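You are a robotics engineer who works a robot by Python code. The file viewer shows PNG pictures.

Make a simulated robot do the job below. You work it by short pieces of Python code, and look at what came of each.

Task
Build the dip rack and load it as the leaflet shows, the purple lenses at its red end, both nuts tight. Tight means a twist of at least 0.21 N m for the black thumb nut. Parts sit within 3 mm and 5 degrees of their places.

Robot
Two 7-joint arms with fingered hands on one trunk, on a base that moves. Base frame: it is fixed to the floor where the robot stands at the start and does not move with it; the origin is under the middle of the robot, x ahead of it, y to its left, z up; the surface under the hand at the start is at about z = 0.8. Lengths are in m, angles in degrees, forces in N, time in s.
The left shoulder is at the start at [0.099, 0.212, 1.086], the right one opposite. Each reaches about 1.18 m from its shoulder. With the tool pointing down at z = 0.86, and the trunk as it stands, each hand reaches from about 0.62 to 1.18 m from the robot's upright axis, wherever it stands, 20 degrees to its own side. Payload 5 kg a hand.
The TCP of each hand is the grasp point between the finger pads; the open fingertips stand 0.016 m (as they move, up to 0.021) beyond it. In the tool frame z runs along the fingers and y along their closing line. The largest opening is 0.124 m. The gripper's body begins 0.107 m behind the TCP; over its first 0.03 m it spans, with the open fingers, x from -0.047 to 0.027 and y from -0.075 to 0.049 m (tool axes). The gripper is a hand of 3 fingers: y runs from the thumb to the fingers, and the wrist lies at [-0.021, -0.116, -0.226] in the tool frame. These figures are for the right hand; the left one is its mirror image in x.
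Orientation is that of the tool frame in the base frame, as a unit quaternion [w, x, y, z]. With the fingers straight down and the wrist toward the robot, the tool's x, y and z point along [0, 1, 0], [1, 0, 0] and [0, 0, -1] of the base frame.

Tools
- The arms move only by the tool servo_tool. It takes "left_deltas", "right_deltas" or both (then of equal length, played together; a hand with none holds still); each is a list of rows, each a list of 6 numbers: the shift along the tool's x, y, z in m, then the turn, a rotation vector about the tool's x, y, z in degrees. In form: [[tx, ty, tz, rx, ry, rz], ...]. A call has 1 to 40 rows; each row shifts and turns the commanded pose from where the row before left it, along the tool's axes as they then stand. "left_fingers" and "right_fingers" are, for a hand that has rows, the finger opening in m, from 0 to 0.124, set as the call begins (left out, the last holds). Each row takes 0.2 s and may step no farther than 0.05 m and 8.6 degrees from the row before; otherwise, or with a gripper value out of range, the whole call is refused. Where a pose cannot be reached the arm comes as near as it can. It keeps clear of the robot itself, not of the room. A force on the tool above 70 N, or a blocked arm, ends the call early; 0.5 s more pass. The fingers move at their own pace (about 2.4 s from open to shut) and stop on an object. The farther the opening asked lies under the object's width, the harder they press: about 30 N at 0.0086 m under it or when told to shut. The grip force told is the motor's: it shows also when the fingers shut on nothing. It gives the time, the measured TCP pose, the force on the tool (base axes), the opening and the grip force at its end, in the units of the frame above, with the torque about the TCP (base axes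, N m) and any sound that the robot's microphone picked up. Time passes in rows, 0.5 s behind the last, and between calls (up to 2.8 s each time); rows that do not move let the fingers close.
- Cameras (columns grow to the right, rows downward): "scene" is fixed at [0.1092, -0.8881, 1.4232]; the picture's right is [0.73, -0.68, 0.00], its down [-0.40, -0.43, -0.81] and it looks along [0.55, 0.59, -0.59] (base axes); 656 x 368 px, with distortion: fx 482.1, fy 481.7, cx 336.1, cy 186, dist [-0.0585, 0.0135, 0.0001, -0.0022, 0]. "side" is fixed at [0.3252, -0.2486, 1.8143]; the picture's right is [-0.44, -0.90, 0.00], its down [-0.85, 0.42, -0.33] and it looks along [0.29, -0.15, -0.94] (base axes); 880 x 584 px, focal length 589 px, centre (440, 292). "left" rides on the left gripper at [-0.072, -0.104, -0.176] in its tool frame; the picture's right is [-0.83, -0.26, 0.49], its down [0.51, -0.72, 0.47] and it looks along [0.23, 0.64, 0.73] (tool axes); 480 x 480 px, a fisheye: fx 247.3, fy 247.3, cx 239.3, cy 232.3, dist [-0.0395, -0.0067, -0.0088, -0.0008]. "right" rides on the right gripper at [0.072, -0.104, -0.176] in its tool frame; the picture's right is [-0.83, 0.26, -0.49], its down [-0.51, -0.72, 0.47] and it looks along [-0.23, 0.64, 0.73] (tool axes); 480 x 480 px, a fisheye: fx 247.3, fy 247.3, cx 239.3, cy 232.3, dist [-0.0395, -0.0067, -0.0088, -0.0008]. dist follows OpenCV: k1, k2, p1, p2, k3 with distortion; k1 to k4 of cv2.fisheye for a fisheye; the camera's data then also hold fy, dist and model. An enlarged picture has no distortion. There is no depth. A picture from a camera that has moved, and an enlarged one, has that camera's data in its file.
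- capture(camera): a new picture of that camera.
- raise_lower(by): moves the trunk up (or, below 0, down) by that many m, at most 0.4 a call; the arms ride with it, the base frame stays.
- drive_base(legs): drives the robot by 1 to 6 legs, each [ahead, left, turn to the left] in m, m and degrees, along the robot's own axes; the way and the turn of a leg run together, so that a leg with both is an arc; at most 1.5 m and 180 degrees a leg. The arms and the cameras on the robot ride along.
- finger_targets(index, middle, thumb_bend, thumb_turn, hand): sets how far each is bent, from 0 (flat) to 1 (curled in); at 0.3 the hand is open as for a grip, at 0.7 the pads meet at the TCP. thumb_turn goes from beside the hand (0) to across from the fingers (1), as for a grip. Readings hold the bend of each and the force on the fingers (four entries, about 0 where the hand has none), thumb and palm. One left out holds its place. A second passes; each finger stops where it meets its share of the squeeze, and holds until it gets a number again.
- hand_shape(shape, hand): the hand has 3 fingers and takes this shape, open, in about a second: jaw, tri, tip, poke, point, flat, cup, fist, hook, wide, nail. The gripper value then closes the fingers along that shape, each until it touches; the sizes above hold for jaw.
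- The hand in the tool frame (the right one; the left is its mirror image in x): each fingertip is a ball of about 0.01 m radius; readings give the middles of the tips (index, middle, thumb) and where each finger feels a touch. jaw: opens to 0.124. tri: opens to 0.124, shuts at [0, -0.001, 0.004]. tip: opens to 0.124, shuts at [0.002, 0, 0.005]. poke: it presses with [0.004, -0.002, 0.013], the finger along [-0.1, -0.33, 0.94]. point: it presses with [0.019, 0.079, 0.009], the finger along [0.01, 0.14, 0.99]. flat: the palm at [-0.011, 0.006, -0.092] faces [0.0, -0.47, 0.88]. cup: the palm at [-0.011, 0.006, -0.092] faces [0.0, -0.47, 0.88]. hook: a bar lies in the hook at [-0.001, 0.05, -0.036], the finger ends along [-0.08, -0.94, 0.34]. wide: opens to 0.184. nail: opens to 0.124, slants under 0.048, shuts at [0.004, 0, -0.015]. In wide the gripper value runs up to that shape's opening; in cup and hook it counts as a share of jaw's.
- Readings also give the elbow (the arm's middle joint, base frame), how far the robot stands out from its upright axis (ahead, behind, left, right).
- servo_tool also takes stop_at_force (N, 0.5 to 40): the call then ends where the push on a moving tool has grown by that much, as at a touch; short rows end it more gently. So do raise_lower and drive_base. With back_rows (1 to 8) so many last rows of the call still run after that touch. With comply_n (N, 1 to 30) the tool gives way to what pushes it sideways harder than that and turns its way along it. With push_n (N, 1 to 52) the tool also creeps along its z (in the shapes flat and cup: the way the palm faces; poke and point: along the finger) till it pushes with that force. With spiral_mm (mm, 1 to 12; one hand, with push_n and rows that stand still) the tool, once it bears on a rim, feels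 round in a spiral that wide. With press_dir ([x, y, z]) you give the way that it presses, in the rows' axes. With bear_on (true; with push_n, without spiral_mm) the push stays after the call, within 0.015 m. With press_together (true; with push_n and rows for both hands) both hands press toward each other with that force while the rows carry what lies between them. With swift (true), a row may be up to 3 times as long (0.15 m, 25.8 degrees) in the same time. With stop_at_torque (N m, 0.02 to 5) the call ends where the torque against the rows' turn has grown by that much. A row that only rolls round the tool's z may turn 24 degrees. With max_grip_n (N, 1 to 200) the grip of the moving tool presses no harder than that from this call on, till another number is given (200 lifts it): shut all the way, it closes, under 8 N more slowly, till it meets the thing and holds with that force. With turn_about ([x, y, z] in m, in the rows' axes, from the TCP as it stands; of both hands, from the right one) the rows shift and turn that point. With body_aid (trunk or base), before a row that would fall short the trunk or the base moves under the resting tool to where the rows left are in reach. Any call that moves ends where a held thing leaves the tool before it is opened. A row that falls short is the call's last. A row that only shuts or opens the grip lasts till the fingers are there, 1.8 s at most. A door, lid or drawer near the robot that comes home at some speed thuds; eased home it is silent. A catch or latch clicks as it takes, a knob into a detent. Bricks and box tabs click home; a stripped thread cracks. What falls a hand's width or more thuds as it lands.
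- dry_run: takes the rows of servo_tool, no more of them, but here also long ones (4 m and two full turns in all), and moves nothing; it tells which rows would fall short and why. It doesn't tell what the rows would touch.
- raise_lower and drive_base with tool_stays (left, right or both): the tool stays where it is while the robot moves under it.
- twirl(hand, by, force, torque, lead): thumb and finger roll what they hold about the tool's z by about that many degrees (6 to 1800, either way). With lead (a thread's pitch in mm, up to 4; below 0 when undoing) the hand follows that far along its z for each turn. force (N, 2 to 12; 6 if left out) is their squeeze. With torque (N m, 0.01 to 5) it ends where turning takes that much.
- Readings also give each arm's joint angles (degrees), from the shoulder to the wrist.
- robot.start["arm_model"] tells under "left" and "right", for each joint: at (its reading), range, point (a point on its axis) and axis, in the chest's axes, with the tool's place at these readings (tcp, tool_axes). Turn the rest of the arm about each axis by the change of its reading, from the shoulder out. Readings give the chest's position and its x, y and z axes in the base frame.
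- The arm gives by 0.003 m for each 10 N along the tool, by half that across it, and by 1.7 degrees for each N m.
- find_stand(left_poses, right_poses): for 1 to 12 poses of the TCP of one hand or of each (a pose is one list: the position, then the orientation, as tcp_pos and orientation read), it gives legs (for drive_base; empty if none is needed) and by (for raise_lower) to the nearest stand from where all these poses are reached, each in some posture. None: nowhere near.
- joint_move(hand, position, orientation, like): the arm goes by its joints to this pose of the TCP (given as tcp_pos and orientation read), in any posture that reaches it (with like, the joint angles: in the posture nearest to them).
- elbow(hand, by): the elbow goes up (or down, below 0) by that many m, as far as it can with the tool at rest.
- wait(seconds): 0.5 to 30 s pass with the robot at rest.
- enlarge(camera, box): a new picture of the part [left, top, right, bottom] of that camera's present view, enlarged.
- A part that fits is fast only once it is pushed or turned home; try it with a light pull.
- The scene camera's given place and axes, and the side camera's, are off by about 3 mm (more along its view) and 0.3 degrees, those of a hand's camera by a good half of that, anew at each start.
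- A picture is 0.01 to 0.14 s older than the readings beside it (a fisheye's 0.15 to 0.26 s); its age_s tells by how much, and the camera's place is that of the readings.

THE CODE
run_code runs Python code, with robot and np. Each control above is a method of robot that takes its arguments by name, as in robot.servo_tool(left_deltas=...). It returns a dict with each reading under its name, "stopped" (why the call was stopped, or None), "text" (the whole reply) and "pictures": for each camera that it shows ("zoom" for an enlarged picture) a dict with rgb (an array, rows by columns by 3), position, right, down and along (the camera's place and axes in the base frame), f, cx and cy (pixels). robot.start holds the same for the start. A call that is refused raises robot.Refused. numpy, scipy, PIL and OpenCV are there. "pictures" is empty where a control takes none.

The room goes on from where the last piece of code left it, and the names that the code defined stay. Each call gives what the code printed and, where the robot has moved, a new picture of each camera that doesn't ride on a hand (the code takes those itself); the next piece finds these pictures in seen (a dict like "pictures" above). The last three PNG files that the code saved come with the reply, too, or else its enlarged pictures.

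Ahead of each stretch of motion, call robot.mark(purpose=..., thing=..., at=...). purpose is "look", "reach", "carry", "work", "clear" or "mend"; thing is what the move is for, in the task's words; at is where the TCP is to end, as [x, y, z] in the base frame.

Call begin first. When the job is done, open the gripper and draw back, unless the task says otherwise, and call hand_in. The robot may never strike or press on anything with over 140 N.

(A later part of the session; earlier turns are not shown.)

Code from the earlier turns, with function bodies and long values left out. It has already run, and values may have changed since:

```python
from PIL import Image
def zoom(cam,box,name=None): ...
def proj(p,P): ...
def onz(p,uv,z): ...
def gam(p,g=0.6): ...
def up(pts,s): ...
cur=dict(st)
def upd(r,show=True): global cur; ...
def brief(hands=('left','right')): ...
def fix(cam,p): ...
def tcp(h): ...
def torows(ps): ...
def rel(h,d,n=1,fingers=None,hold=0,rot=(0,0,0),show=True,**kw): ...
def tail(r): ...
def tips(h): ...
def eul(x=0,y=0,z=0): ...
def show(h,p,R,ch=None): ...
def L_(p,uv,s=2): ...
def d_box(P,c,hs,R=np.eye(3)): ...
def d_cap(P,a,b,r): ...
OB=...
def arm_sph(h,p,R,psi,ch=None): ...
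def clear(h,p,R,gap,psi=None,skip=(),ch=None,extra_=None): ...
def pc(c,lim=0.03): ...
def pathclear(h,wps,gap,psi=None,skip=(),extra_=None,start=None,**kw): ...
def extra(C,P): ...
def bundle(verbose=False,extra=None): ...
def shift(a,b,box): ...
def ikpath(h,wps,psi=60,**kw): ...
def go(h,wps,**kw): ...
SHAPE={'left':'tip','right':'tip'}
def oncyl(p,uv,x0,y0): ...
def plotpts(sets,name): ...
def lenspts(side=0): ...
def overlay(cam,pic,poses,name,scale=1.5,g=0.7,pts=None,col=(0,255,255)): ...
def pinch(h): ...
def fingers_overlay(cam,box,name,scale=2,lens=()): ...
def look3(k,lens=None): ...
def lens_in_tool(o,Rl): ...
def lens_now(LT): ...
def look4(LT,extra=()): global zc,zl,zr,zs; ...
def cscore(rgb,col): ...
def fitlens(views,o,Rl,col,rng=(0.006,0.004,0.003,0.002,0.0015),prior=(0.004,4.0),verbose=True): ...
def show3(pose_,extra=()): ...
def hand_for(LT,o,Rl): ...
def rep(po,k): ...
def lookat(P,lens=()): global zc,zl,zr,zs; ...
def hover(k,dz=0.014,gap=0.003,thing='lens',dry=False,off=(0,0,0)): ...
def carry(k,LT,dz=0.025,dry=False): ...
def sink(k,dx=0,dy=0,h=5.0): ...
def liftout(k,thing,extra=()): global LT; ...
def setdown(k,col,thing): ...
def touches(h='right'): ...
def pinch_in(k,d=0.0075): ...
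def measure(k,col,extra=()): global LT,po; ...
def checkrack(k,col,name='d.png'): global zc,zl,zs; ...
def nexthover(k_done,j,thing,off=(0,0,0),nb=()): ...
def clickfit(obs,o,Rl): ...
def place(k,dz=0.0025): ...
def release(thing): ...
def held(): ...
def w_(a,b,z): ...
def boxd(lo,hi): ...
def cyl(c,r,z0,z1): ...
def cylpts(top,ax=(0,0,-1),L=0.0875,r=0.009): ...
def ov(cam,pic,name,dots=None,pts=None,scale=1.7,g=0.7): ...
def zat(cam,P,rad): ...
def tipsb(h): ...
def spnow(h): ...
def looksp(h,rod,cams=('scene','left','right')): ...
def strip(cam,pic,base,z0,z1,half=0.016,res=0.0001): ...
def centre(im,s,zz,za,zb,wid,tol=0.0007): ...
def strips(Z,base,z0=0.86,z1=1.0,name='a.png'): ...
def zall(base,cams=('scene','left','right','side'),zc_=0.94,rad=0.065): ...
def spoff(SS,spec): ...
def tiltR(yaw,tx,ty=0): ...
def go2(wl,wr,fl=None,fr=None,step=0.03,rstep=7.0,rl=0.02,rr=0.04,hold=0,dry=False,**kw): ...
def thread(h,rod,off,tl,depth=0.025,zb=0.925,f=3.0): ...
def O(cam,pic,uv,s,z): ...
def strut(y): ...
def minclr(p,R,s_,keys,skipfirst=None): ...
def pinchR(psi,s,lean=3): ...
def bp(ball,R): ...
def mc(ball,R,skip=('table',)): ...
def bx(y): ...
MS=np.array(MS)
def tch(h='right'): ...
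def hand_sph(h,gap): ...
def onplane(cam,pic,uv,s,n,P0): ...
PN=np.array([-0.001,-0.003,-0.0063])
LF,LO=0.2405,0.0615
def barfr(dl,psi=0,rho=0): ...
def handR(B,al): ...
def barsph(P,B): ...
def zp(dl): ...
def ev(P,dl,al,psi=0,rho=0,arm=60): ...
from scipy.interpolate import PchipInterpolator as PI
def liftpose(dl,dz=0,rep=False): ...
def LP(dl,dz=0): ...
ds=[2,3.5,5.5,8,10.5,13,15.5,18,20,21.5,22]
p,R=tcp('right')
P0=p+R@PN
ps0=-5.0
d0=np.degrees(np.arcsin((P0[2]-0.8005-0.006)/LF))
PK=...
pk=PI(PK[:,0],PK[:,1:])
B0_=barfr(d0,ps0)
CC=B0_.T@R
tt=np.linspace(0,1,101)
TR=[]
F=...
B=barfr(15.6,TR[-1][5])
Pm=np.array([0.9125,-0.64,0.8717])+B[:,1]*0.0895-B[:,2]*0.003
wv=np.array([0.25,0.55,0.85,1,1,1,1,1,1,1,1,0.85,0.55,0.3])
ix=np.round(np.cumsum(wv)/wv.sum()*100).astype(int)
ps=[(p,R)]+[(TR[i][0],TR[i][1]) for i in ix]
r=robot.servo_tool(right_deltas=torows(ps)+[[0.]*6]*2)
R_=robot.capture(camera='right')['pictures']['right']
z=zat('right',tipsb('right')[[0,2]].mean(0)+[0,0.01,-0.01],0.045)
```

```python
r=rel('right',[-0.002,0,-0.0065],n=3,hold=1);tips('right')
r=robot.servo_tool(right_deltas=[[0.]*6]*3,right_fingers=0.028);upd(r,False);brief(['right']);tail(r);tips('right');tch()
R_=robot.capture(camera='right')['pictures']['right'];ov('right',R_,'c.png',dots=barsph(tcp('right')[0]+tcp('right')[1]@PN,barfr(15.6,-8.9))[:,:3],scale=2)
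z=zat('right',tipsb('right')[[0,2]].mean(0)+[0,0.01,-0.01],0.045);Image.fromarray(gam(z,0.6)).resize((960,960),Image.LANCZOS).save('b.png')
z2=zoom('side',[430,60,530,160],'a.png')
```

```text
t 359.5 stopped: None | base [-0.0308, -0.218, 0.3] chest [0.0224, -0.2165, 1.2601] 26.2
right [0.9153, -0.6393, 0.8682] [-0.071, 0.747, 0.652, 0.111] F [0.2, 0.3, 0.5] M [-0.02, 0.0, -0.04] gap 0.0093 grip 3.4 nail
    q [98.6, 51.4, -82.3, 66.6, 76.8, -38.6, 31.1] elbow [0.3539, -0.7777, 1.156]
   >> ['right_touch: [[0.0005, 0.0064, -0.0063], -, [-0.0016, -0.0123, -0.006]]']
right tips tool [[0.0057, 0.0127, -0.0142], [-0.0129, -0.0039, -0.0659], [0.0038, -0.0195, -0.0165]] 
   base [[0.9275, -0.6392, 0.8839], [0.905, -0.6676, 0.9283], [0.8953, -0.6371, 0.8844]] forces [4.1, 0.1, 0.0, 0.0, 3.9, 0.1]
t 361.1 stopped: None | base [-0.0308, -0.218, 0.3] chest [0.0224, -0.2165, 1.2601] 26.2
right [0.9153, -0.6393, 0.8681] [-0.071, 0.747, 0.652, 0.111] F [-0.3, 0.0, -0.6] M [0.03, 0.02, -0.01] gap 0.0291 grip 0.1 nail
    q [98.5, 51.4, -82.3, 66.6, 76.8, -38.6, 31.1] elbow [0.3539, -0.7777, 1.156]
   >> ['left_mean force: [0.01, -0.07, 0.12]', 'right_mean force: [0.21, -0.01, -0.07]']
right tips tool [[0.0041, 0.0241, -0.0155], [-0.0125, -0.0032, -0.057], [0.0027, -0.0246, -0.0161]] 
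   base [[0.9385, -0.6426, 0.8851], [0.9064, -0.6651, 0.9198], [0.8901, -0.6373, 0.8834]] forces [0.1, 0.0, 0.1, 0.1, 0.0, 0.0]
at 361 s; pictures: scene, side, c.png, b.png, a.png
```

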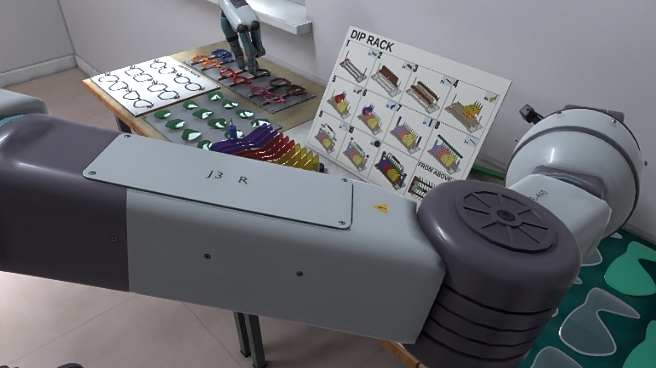

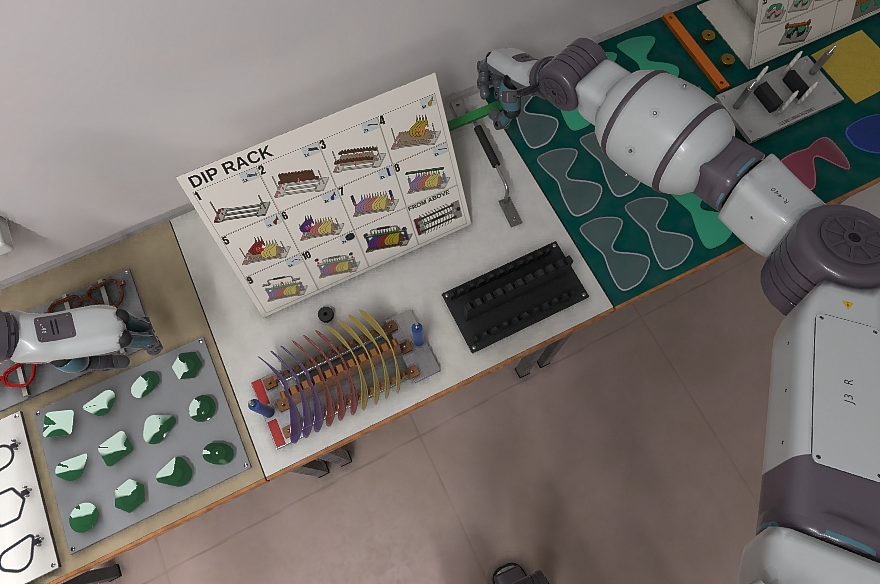

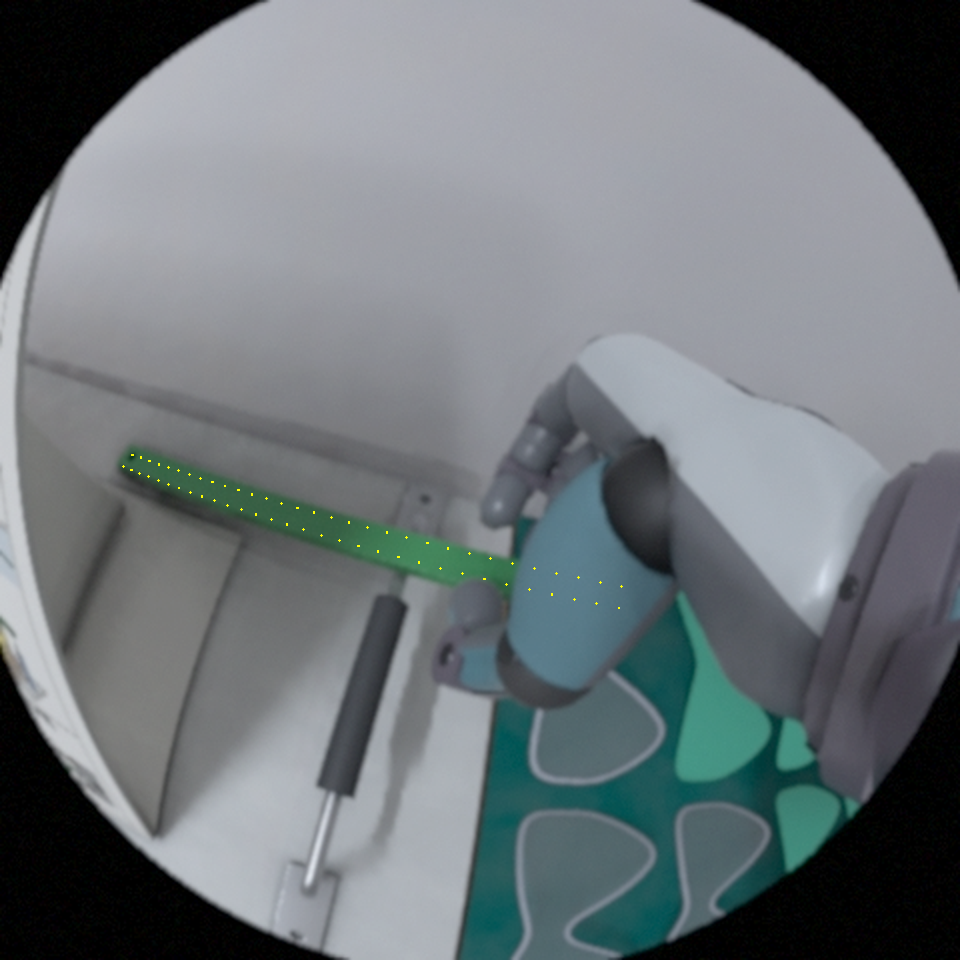

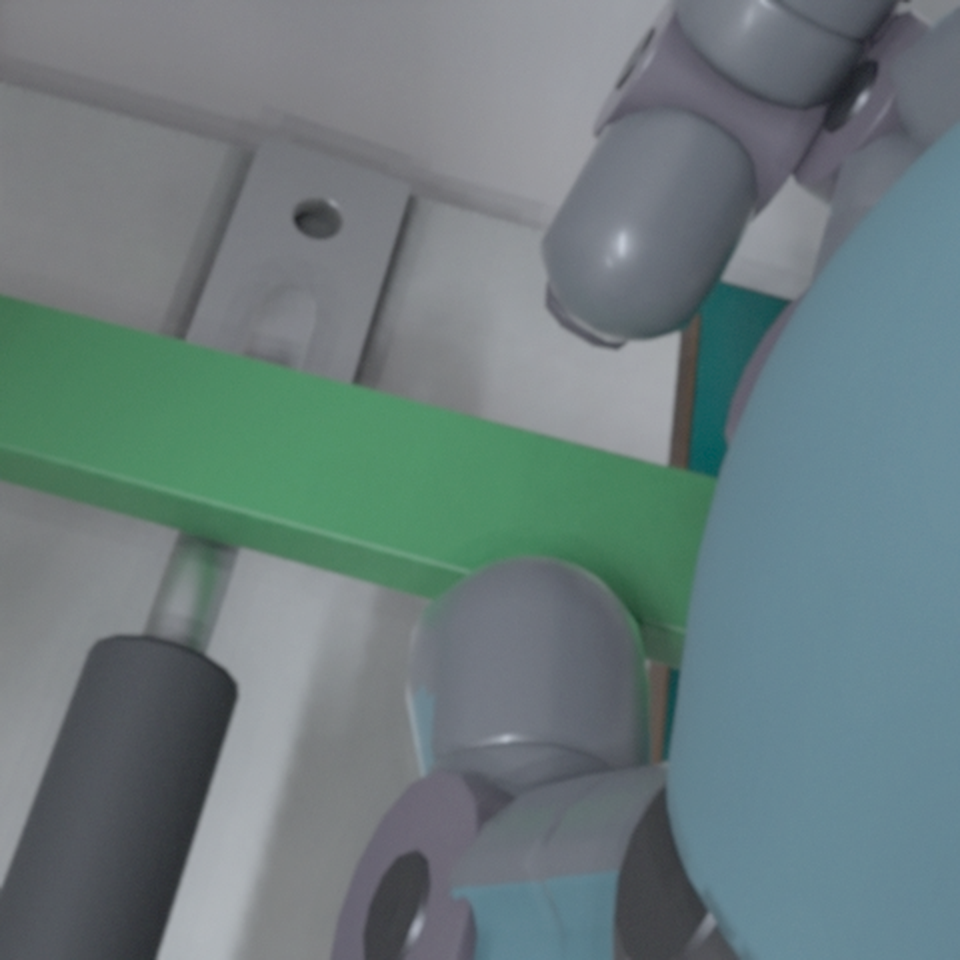

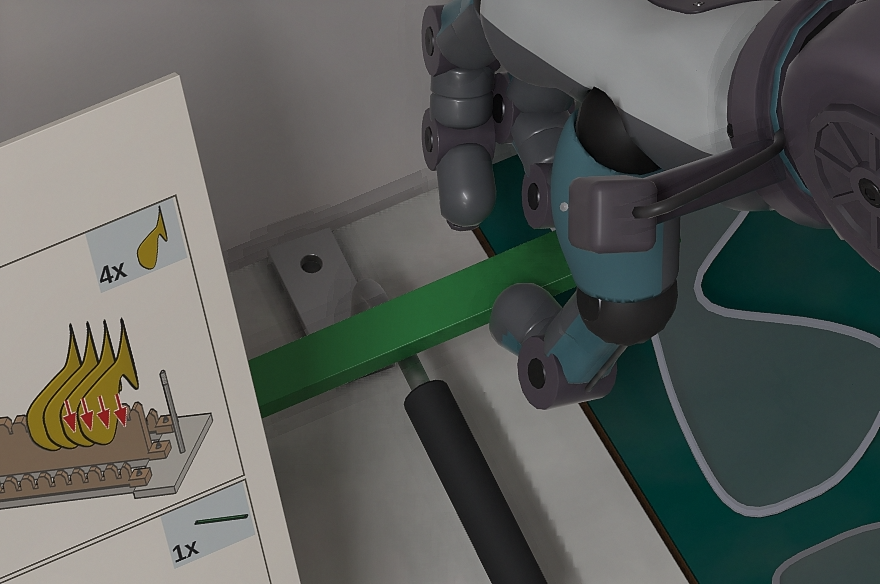

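```python
from scipy.optimize import least_squares
from scipy import ndimage as ndi
BL,BW,BT=0.302,0.018,0.0075
def barcorners(c,B,L=None,W=None,T=None):
    L=L or BL;W=W or BW;T=T or BT
    return {(i,j,k):c+B@np.array([i*W/2,j*L/2,k*T/2]) for i in(-1,1) for j in(-1,1) for k in(-1,1)}
def linedist(fp,A,Bp,uv):
    o=np.array(fp['position']);d=onz(fp,uv,o[2]-1)-o;d/=np.linalg.norm(d);n=np.cross(d,Bp-A);n/=np.linalg.norm(n);return (A-o)@n
z3=zat('right',(0.945,-0.44,0.81),0.05);Image.fromarray(gam(z3,0.6)).resize((960,960),Image.LANCZOS).save('c.png')
OBS=[(fix('right',z),(1,1),[(2,296),(355,383),(712,477)],2),(fix('right',z),(-1,1),[(2,447),(465,571),(680,633)],2),(fix('right',z),(-1,-1),[(2,481),(430,598),(680,668)],2),
     (fix('side',z2),(1,1),[(252,358),(553,232)],1),(fix('side',z2),(-1,-1),[(263,416),(486,323)],1),(fix('side',z2),(-1,1),[(260,402),(488,306)],1)]
def res(x):
    B=barfr(x[3],x[4],x[5]);C=barcorners(x[:3],B);o=[]
    for fp,(i,k),pts,s in OBS:
        for uv in pts: o.append(1000*linedist(fp,C[(i,-1,k)],C[(i,1,k)],up(uv,s)))
    o.append(1000*((C[(1,1,-1)][2]+C[(-1,1,-1)][2])/2-0.8003));o.append(x[5]*1.0)
    return np.array(o)
s=least_squares(res,[0.925,-0.555,0.845,15.6,-8.9,0]);print(s.x.round(4),s.fun.round(1))
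```

```text
[  0.9224  -0.559    0.8524  18.7536 -12.4787  -0.3145] [ 1.3  0.7  0.8  0.7  0.1  0.2  0.2 -0.3 -0.5  0.1  0.1 -0.5 -0.7 -0.9 -1.2  0.  -0.3]
at 361 s; pictures: c.png
```

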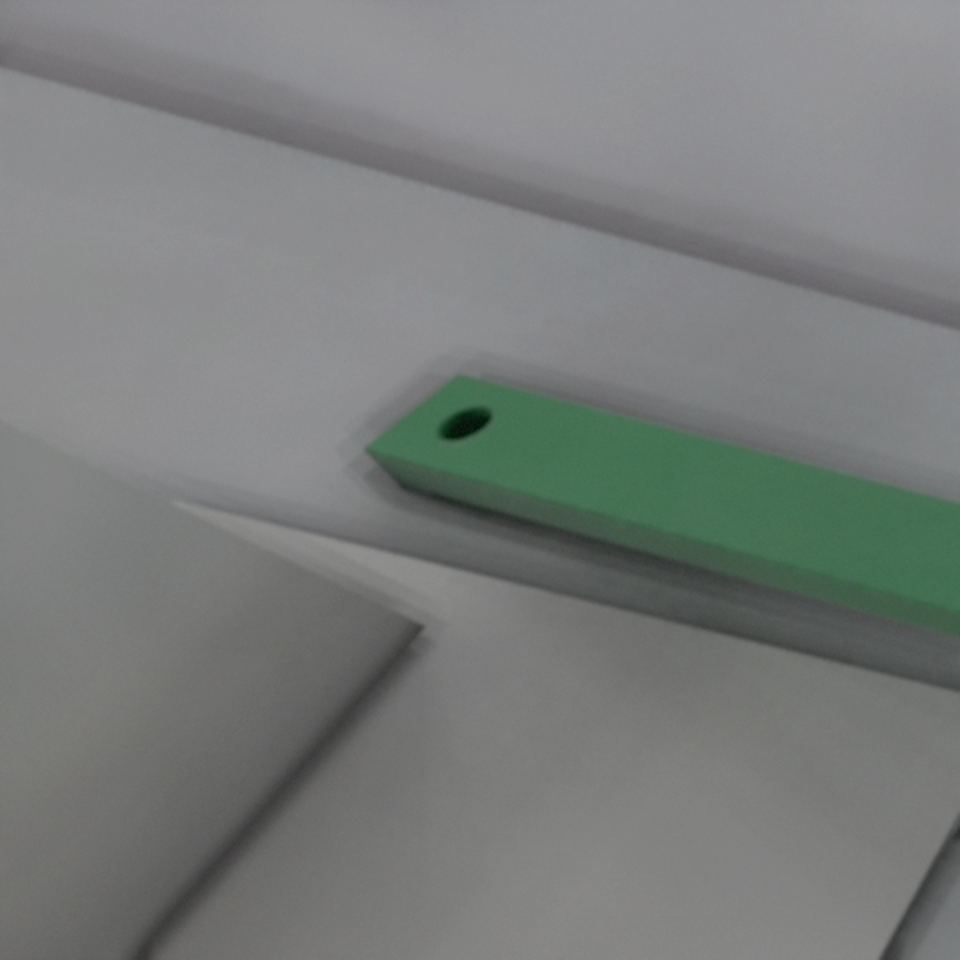

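```python
f3=fix('right',z3)
OBS+=[(f3,(1,1),[(463,375),(955,501)],2),(f3,(-1,1),[(366,450),(955,608)],2),(f3,(-1,-1),[(402,484),(955,634)],2)]
def res2(x):
    B=barfr(x[3],x[4],x[5]);C=barcorners(x[:3],B);o=list(res(x))
    for key,uv in [((1,1,1),(463,375)),((-1,1,1),(366,450)),((-1,1,-1),(402,484))]:
        o+=list((proj(f3,C[key])[0]-np.array(up(uv,2)))*0.25)
    rod=np.array([0.918,-0.6075,0.853]);o.append(1000*((x[:3]-rod)@B[:,2]-BT/2-0.004))
    return np.array(o)
s=least_squares(res2,s.x);print(s.x.round(4),s.fun.round(1))
BC=s.x[:3].copy();BB=barfr(*s.x[3:5])
print('hole',O('right',z3,(465,423),2,0.8105),BC+BB@[0,0.14,BT/2])
for shp,gap,mid,als in (('jaw',0.03,np.array([-0.003,0,0.0045]),(0,4)),('tip',0.03,MS,(10,20,30)),('nail',0.028,np.array([0.004,-0.002,-0.014]),(30,))):
    SHAPE['right']=shp
    for al in als:
        for off in (0,-0.012):
            R2=handR(BB,al);p2=BC+BB[:,1]*off-R2@mid
            print(shp,al,off,pc(clear('right',p2,R2,gap,60,skip=('table',)),0.03))
SHAPE['right']='nail'
```

```text
[  0.9258  -0.5529   0.8455  16.0055 -10.1372  -0.1271] [ 0.7  0.4  0.7  0.6  0.5  0.8  0.3  0.3  0.4 -0.6 -0.  -1.2 -0.9 -1.6 -1.5  0.2  0.3  0.2  0.   0.1 -0.1 -0.  -0.1  0.5 -0.   0.1 -0.1 -0.5 -0.2
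  0.3]
hole [ 0.9498 -0.4183  0.8105] [ 0.9497 -0.4195  0.8105]
jaw 0 0 leaflet -37(palm2.5), strutR -8(cam1.2), handle 26(middle0.0), wall 26(middle2.0)
jaw 0 -0.012 leaflet -31(palm2.5), strutR -9(cam2.0), handle 15(middle0.0), wall 28(middle2.0)
jaw 4 0 leaflet -31(palm2.5), strutR -7(cam2.0), handle 26(middle0.0), wall 27(middle2.0)
jaw 4 -0.012 leaflet -19(palm2.5), strutR -4(cam2.0), handle 15(middle0.0), wall 29(middle2.0)
tip 10 0 leaflet -8(palm2.5), strutR 6(cam2.0)
tip 10 -0.012 leaflet 4(palm2.5), strutR 15(cam2.0), handle 27(thumb0.0)
tip 20 0 leaflet 13(cam2.0)
tip 20 -0.012 leaflet 16(cam2.0), handle 26(thumb0.2)
tip 30 0 leaflet 21(cam2.0), handle 28(middle1.2)
tip 30 -0.012 handle 25(thumb0.5), leaflet 25(cam2.0)
nail 30 0 leaflet 11(cam2.0), handle 18(middle1.2), wall 21(index2.0)
nail 30 -0.012 handle 11(middle1.2), leaflet 15(cam2.0), wall 23(index2.0)
at 361 s; pictures: none, as the robot has not moved
```

```python
p,R=tcp('right');ALG=27
Rg=handR(BB,ALG)@eul(1.0,0,0) if False else handR(BB,ALG)
pg=BC-Rg@MS
robot.mark(purpose='reach',thing='green bar',at=pg.round(4).tolist())
P1=p+[-0.001,0.014,0.027]
SHAPE['right']='tip';print(pc(clear('right',P1,Rg,0.124),0.04))
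r=go('right',[(p+[0,0.002,0.012],R),(P1,Rg)],n=4,round_=0.006,show=False)
r=robot.hand_shape(shape='tip',hand='right');upd(r,False)
w=[(pg+BB[:,2]*0.028-BB[:,1]*0.012+[-0.003,0,0],Rg),(pg+BB[:,2]*0.019,Rg)]
pathclear('right',w,0.034,skip=('table',))
r=go('right',w,fingers=0.034,n=9,round_=0.01,hold=2);tips('right')
z=zat('right',BC,0.05);ov('right',z,'b.png',dots=np.array([BC+BB@[i*BW/2,y,k*BT/2] for i,k in((1,1),(-1,1),(-1,-1)) for y in np.arange(-0.06,0.061,0.01)]),pts=[BC+BB@[0,0,BT/2]],scale=2,g=0.6)
```

```text
handle 22(thumb0.0), wall 22(index0.0)
handle 16(thumb0.0@3), leaflet 27(cam2.0@9)
t 365.7 stopped: None | base [-0.0308, -0.218, 0.3] chest [0.0209, -0.2174, 1.2616] 26.0
right [0.925, -0.5482, 0.8669] [-0.061, 0.762, 0.641, 0.073] F [-0.7, 0.5, -0.4] M [0.0, -0.04, -0.02] gap 0.035 grip 0.1 tip
    q [100.2, 45.1, -84.0, 69.5, 63.9, -45.9, 46.4] elbow [0.3903, -0.7399, 1.1586]
   >> ['left_mean force: [-0.16, -0.23, -0.19]', 'right_mean force: [-0.03, 0.42, -0.39]']
right tips tool [[0.0013, 0.0269, 0.0044], [-0.0125, -0.0032, -0.057], [-0.0001, -0.0291, 0.004]] 
   base [[0.9519, -0.5507, 0.8628], [0.9179, -0.5704, 0.9205], [0.8964, -0.5426, 0.8629]] forces [0.0, 0.0, 0.0, 0.0, 0.1, 0.1]
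at 366 s; pictures: scene, side, b.png
```

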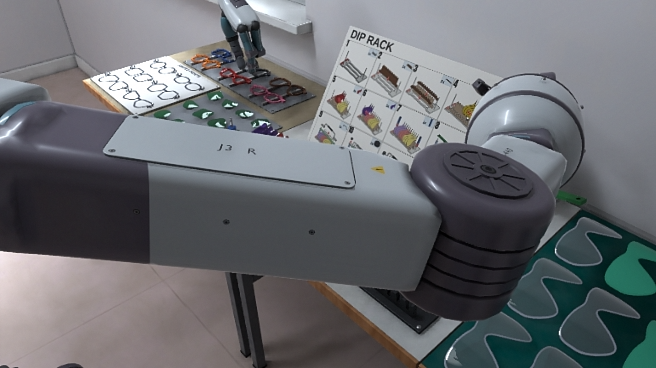

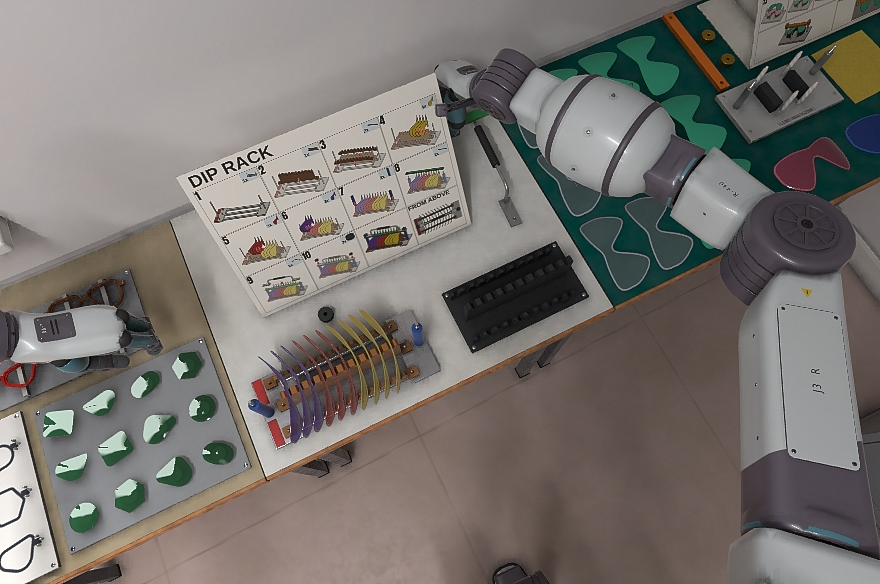

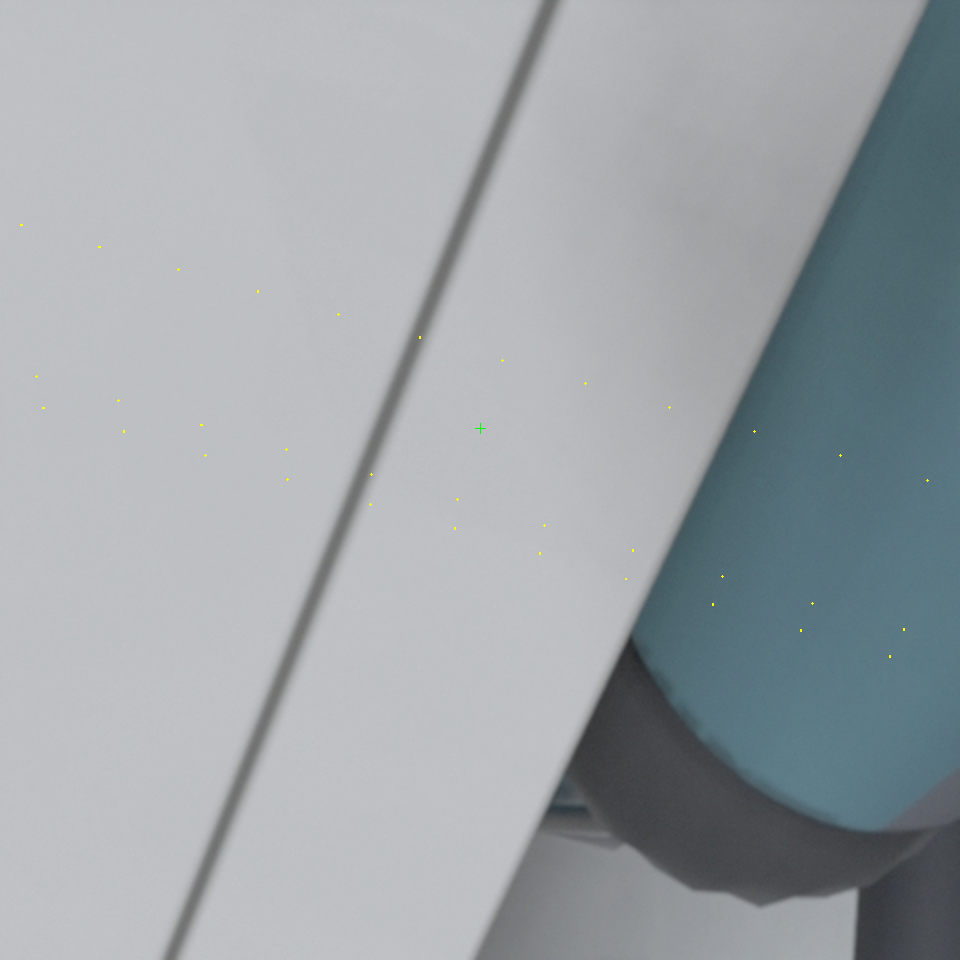

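```python
zs=zoom('scene',[545,175,605,220]);C=barcorners(BC,BB)
ov('scene',zs,'a.png',pts=[C[(i,-1,k)] for i in(-1,1) for k in(-1,1)]+[BC+BB@[0,-0.14,BT/2]],scale=1.5,g=0.7)
p,R=tcp('right');print(p-pg,(p+R@MS-BC)@BB)
```

```text
[-0.0009  0.0071  0.0175] [-0.0022  0.0017  0.0187]
at 366 s; pictures: a.png
```

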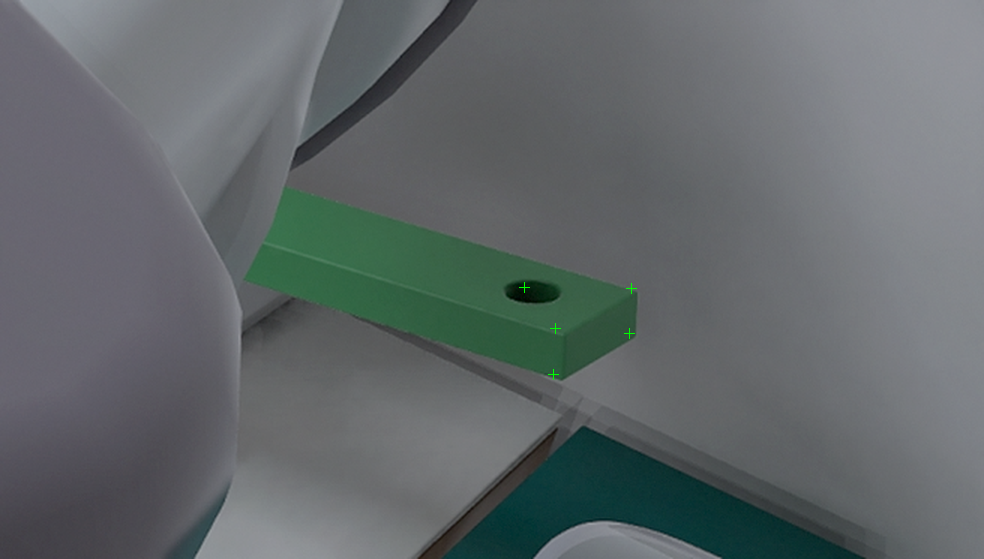

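```python
BC=BC-BB[:,1]*0.001-BB[:,2]*0.0003;pg=BC-Rg@np.array([0.0015,-0.0007,0.004])
r=go('right',[(pg+BB[:,2]*0.008,Rg),(pg,Rg)],n=5,round_=0.004,hold=1);tips('right')
print((tipsb('right')[[0,2]]-BC)@BB)
assert max(cur['right_finger forces'])<0.6
r=robot.servo_tool(right_deltas=[[0.]*6]*4,right_fingers=0.0,max_grip_n=10);upd(r,False);brief(['right']);tail(r);tips('right');tch()
print((tipsb('right')[[0,2]]-BC)@BB)
zs=zoom('scene',[545,175,605,220]);C=barcorners(BC,BB)
ov('scene',zs,'a.png',pts=[C[(i,-1,k)] for i in(-1,1) for k in(-1,1)]+[BC+BB@[0,-0.14,BT/2]],scale=1.5,g=0.7)
```

```text
t 367.0 stopped: None | base [-0.0309, -0.218, 0.3] chest [0.021, -0.2173, 1.2598] 26.2
right [0.9265, -0.5567, 0.8492] [-0.061, 0.762, 0.641, 0.073] F [-0.7, 0.3, -0.1] M [0.01, -0.04, 0.01] gap 0.0347 grip 0.0 tip
    q [100.1, 45.0, -85.7, 68.3, 64.7, -43.9, 46.0] elbow [0.3898, -0.7392, 1.155]
right tips tool [[0.0013, 0.0269, 0.0044], [-0.0129, -0.0041, -0.0561], [0.0004, -0.0277, 0.0043]] 
   base [[0.9534, -0.5592, 0.8451], [0.9184, -0.5789, 0.9018], [0.8994, -0.5508, 0.845]] forces [0.0, 0.0, 0.0, 0.1, 0.1, 0.0]
[[ 0.0282 -0.0002 -0.0004]
 [-0.0264 -0.0013 -0.0009]]
t 369.4 stopped: None | base [-0.0308, -0.218, 0.3] chest [0.0211, -0.2172, 1.2598] 26.2
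right [0.9267, -0.5564, 0.8493] [-0.061, 0.762, 0.641, 0.073] F [-0.1, 0.0, -1.0] M [-0.01, 0.01, -0.03] gap 0.0141 grip 10.1 tip
    q [100.2, 45.0, -85.7, 68.3, 64.6, -43.9, 46.0] elbow [0.3898, -0.7392, 1.155]
   >> ['left_mean force: [0.06, 0.07, -0.08]', 'right_mean force: [-0.12, -0.2, 0.07]', 'right_touch: [[0.0021, 0.0086, 0.0044], -, [-0.0001, -0.0086, 0.0028]]']
right tips tool [[0.0038, 0.0157, 0.0054], [-0.0116, -0.0053, -0.0706], [-0.0005, -0.017, 0.0037]] 
   base [[0.943, -0.5544, 0.8447], [0.9172, -0.5799, 0.9164], [0.91, -0.5533, 0.8456]] forces [8.7, 0.0, 0.0, 0.1, 8.7, 0.0]
touch 0 [0.0021, 0.0086, 0.0044] base [ 0.9357 -0.555   0.8454] rel ball [-0.0073 -0.0006  0.0007]
touch 2 [-0.0001, -0.0086, 0.0028] base [ 0.9183 -0.5545  0.8465] rel ball [ 0.0083 -0.0012  0.001 ]
[[ 0.0171  0.0027 -0.    ]
 [-0.0155 -0.002  -0.0005]]
at 369 s; pictures: scene, side, a.png
```

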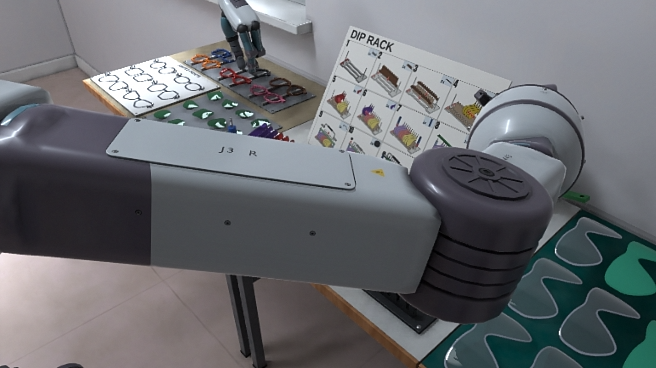

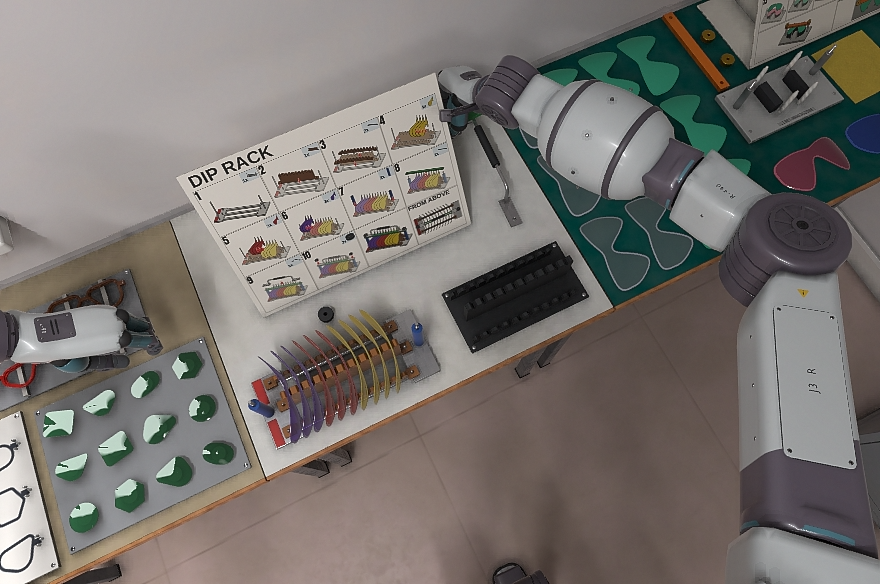

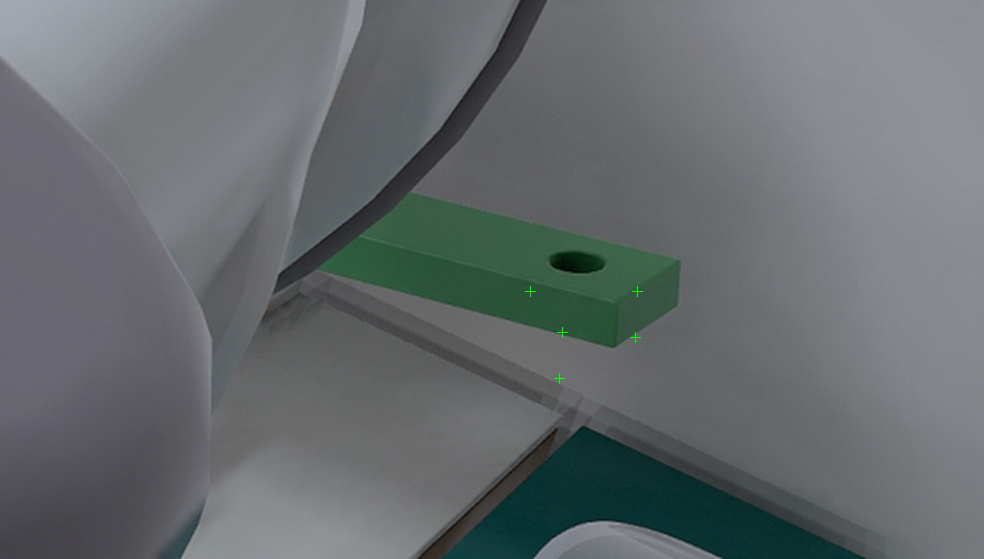

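```python
p,R=tcp('right');Bh=barfr(16,-4.5);BT_R=R.T@Bh;BT_p=R.T@(tipsb('right')[[0,2]].mean(0)-p)
def barload(): return np.array([np.r_[BT_p+BT_R@[b,a,0],0.004] for a in np.linspace(-0.148,0.148,31) for b in(-0.0055,0.0055)])
def forbar(c,B): R2=B@BT_R.T;return (np.array(c)-R2@BT_p,R2)
c0=p+R@BT_p
w=[forbar(c0+[0.003,-0.003,0.018],barfr(15,-6)),forbar(c0+[0.002,-0.035,0.05],barfr(9,-5)),forbar([0.915,-0.69,0.925],barfr(0,0))]
pathclear('right',w,0.015,60,skip=('table',),extra_=barload())
robot.mark(purpose='carry',thing='green bar',at=[0.573,-0.187,0.91])
r=go('right',w,step=0.02,rstep=3,round_=0.015,hold=2);tips('right');tch()
R_=robot.capture(camera='right')['pictures']['right'];p,R=tcp('right');ov('right',R_,'c.png',dots=p+barload()[:,:3]@R.T,scale=2)
```

```text
plate -1(load@0), handle 1(load@0), strutR 8(load@0), leaflet 19(cam2.0@0), wall 39(middle2.0@3)
t 372.2 stopped: None | base [-0.0308, -0.218, 0.3] chest [0.0225, -0.2167, 1.2585] 26.3
right [0.9148, -0.6952, 0.9269] [-0.167, 0.722, 0.652, 0.162] F [-0.2, 0.1, 0.2] M [0.01, -0.02, 0.01] gap 0.015 grip 10.2 tip
    q [97.6, 51.4, -71.4, 54.2, 101.3, -48.3, 6.8] elbow [0.3504, -0.7808, 1.1569]
   >> ['left_mean force: [0.19, -0.13, -0.52]', 'right_mean force: [-0.03, 0.1, -0.37]', 'right_touch: [[0.0023, 0.0095, 0.0048], -, [0.0006, -0.0094, 0.0032]]']
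right tips tool [[0.0038, 0.0157, 0.0054], [-0.013, -0.0033, -0.0712], [0.0012, -0.0166, 0.0024]] 
   base [[0.9309, -0.6909, 0.9233], [0.9091, -0.7386, 0.9846], [0.8984, -0.6915, 0.9258]] forces [9.3, 0.1, 0.0, 0.1, 9.2, 0.1]
touch 0 [0.0023, 0.0095, 0.0048] base [ 0.9246 -0.6919  0.9234] rel ball [-0.0063 -0.001   0.    ]
touch 2 [0.0006, -0.0094, 0.0032] base [ 0.9056 -0.6923  0.9246] rel ball [ 0.0071 -0.0009 -0.0012]
at 372 s; pictures: scene, side, c.png
```

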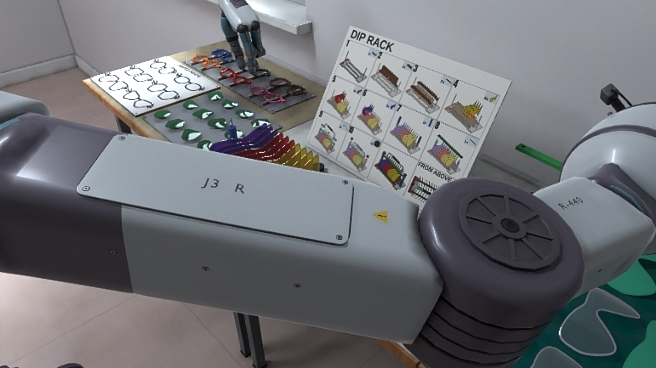

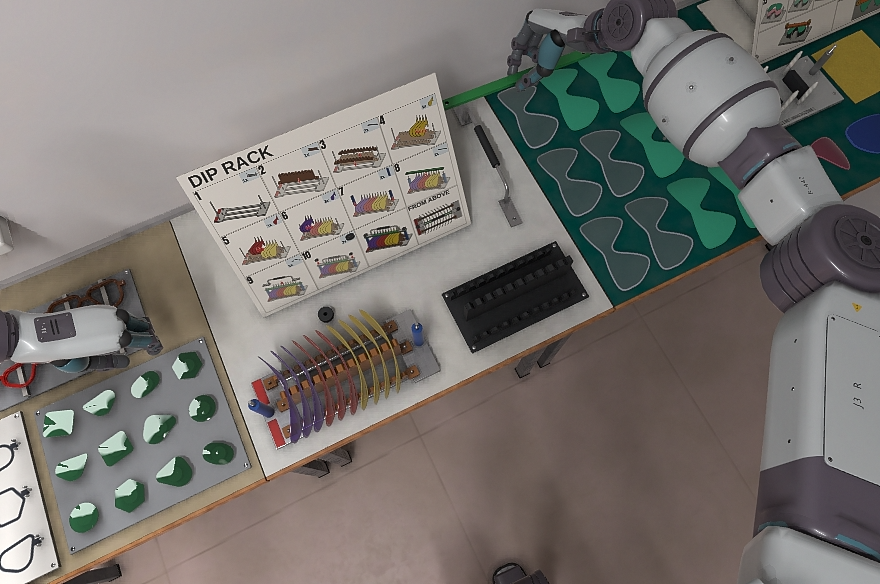

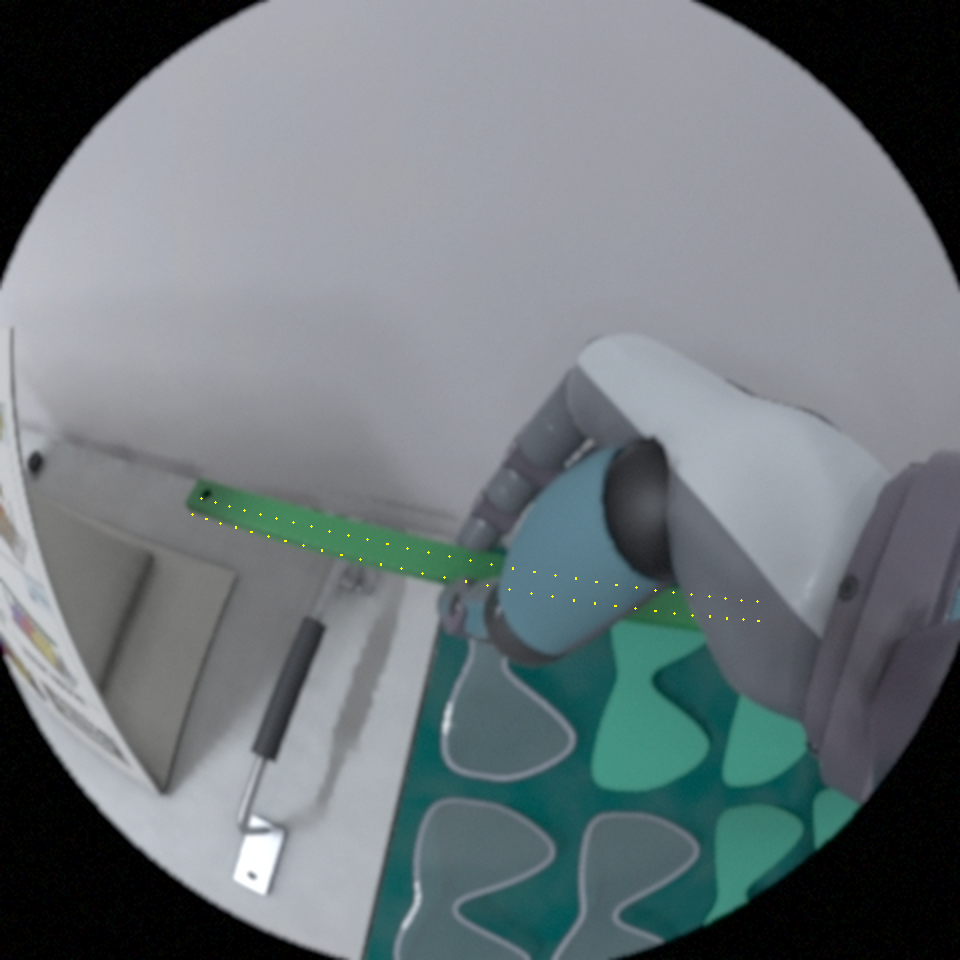

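```python
zn=zoom('right',[3,211,43,251]);Image.fromarray(gam(zn,0.6)).resize((720,720),Image.LANCZOS).save('a.png')
zb=zat('right',c_:=(p+R@BT_p+R@BT_R@[0,0.125,0]),0.04);Image.fromarray(gam(zb,0.6)).resize((960,960),Image.LANCZOS).save('b.png')
zs=zoom('scene',[505,130,575,180],'c.png')
print(zn['rgb'].shape)
```

```text
(480, 480, 3)
at 372 s; pictures: a.png, b.png, c.png
```

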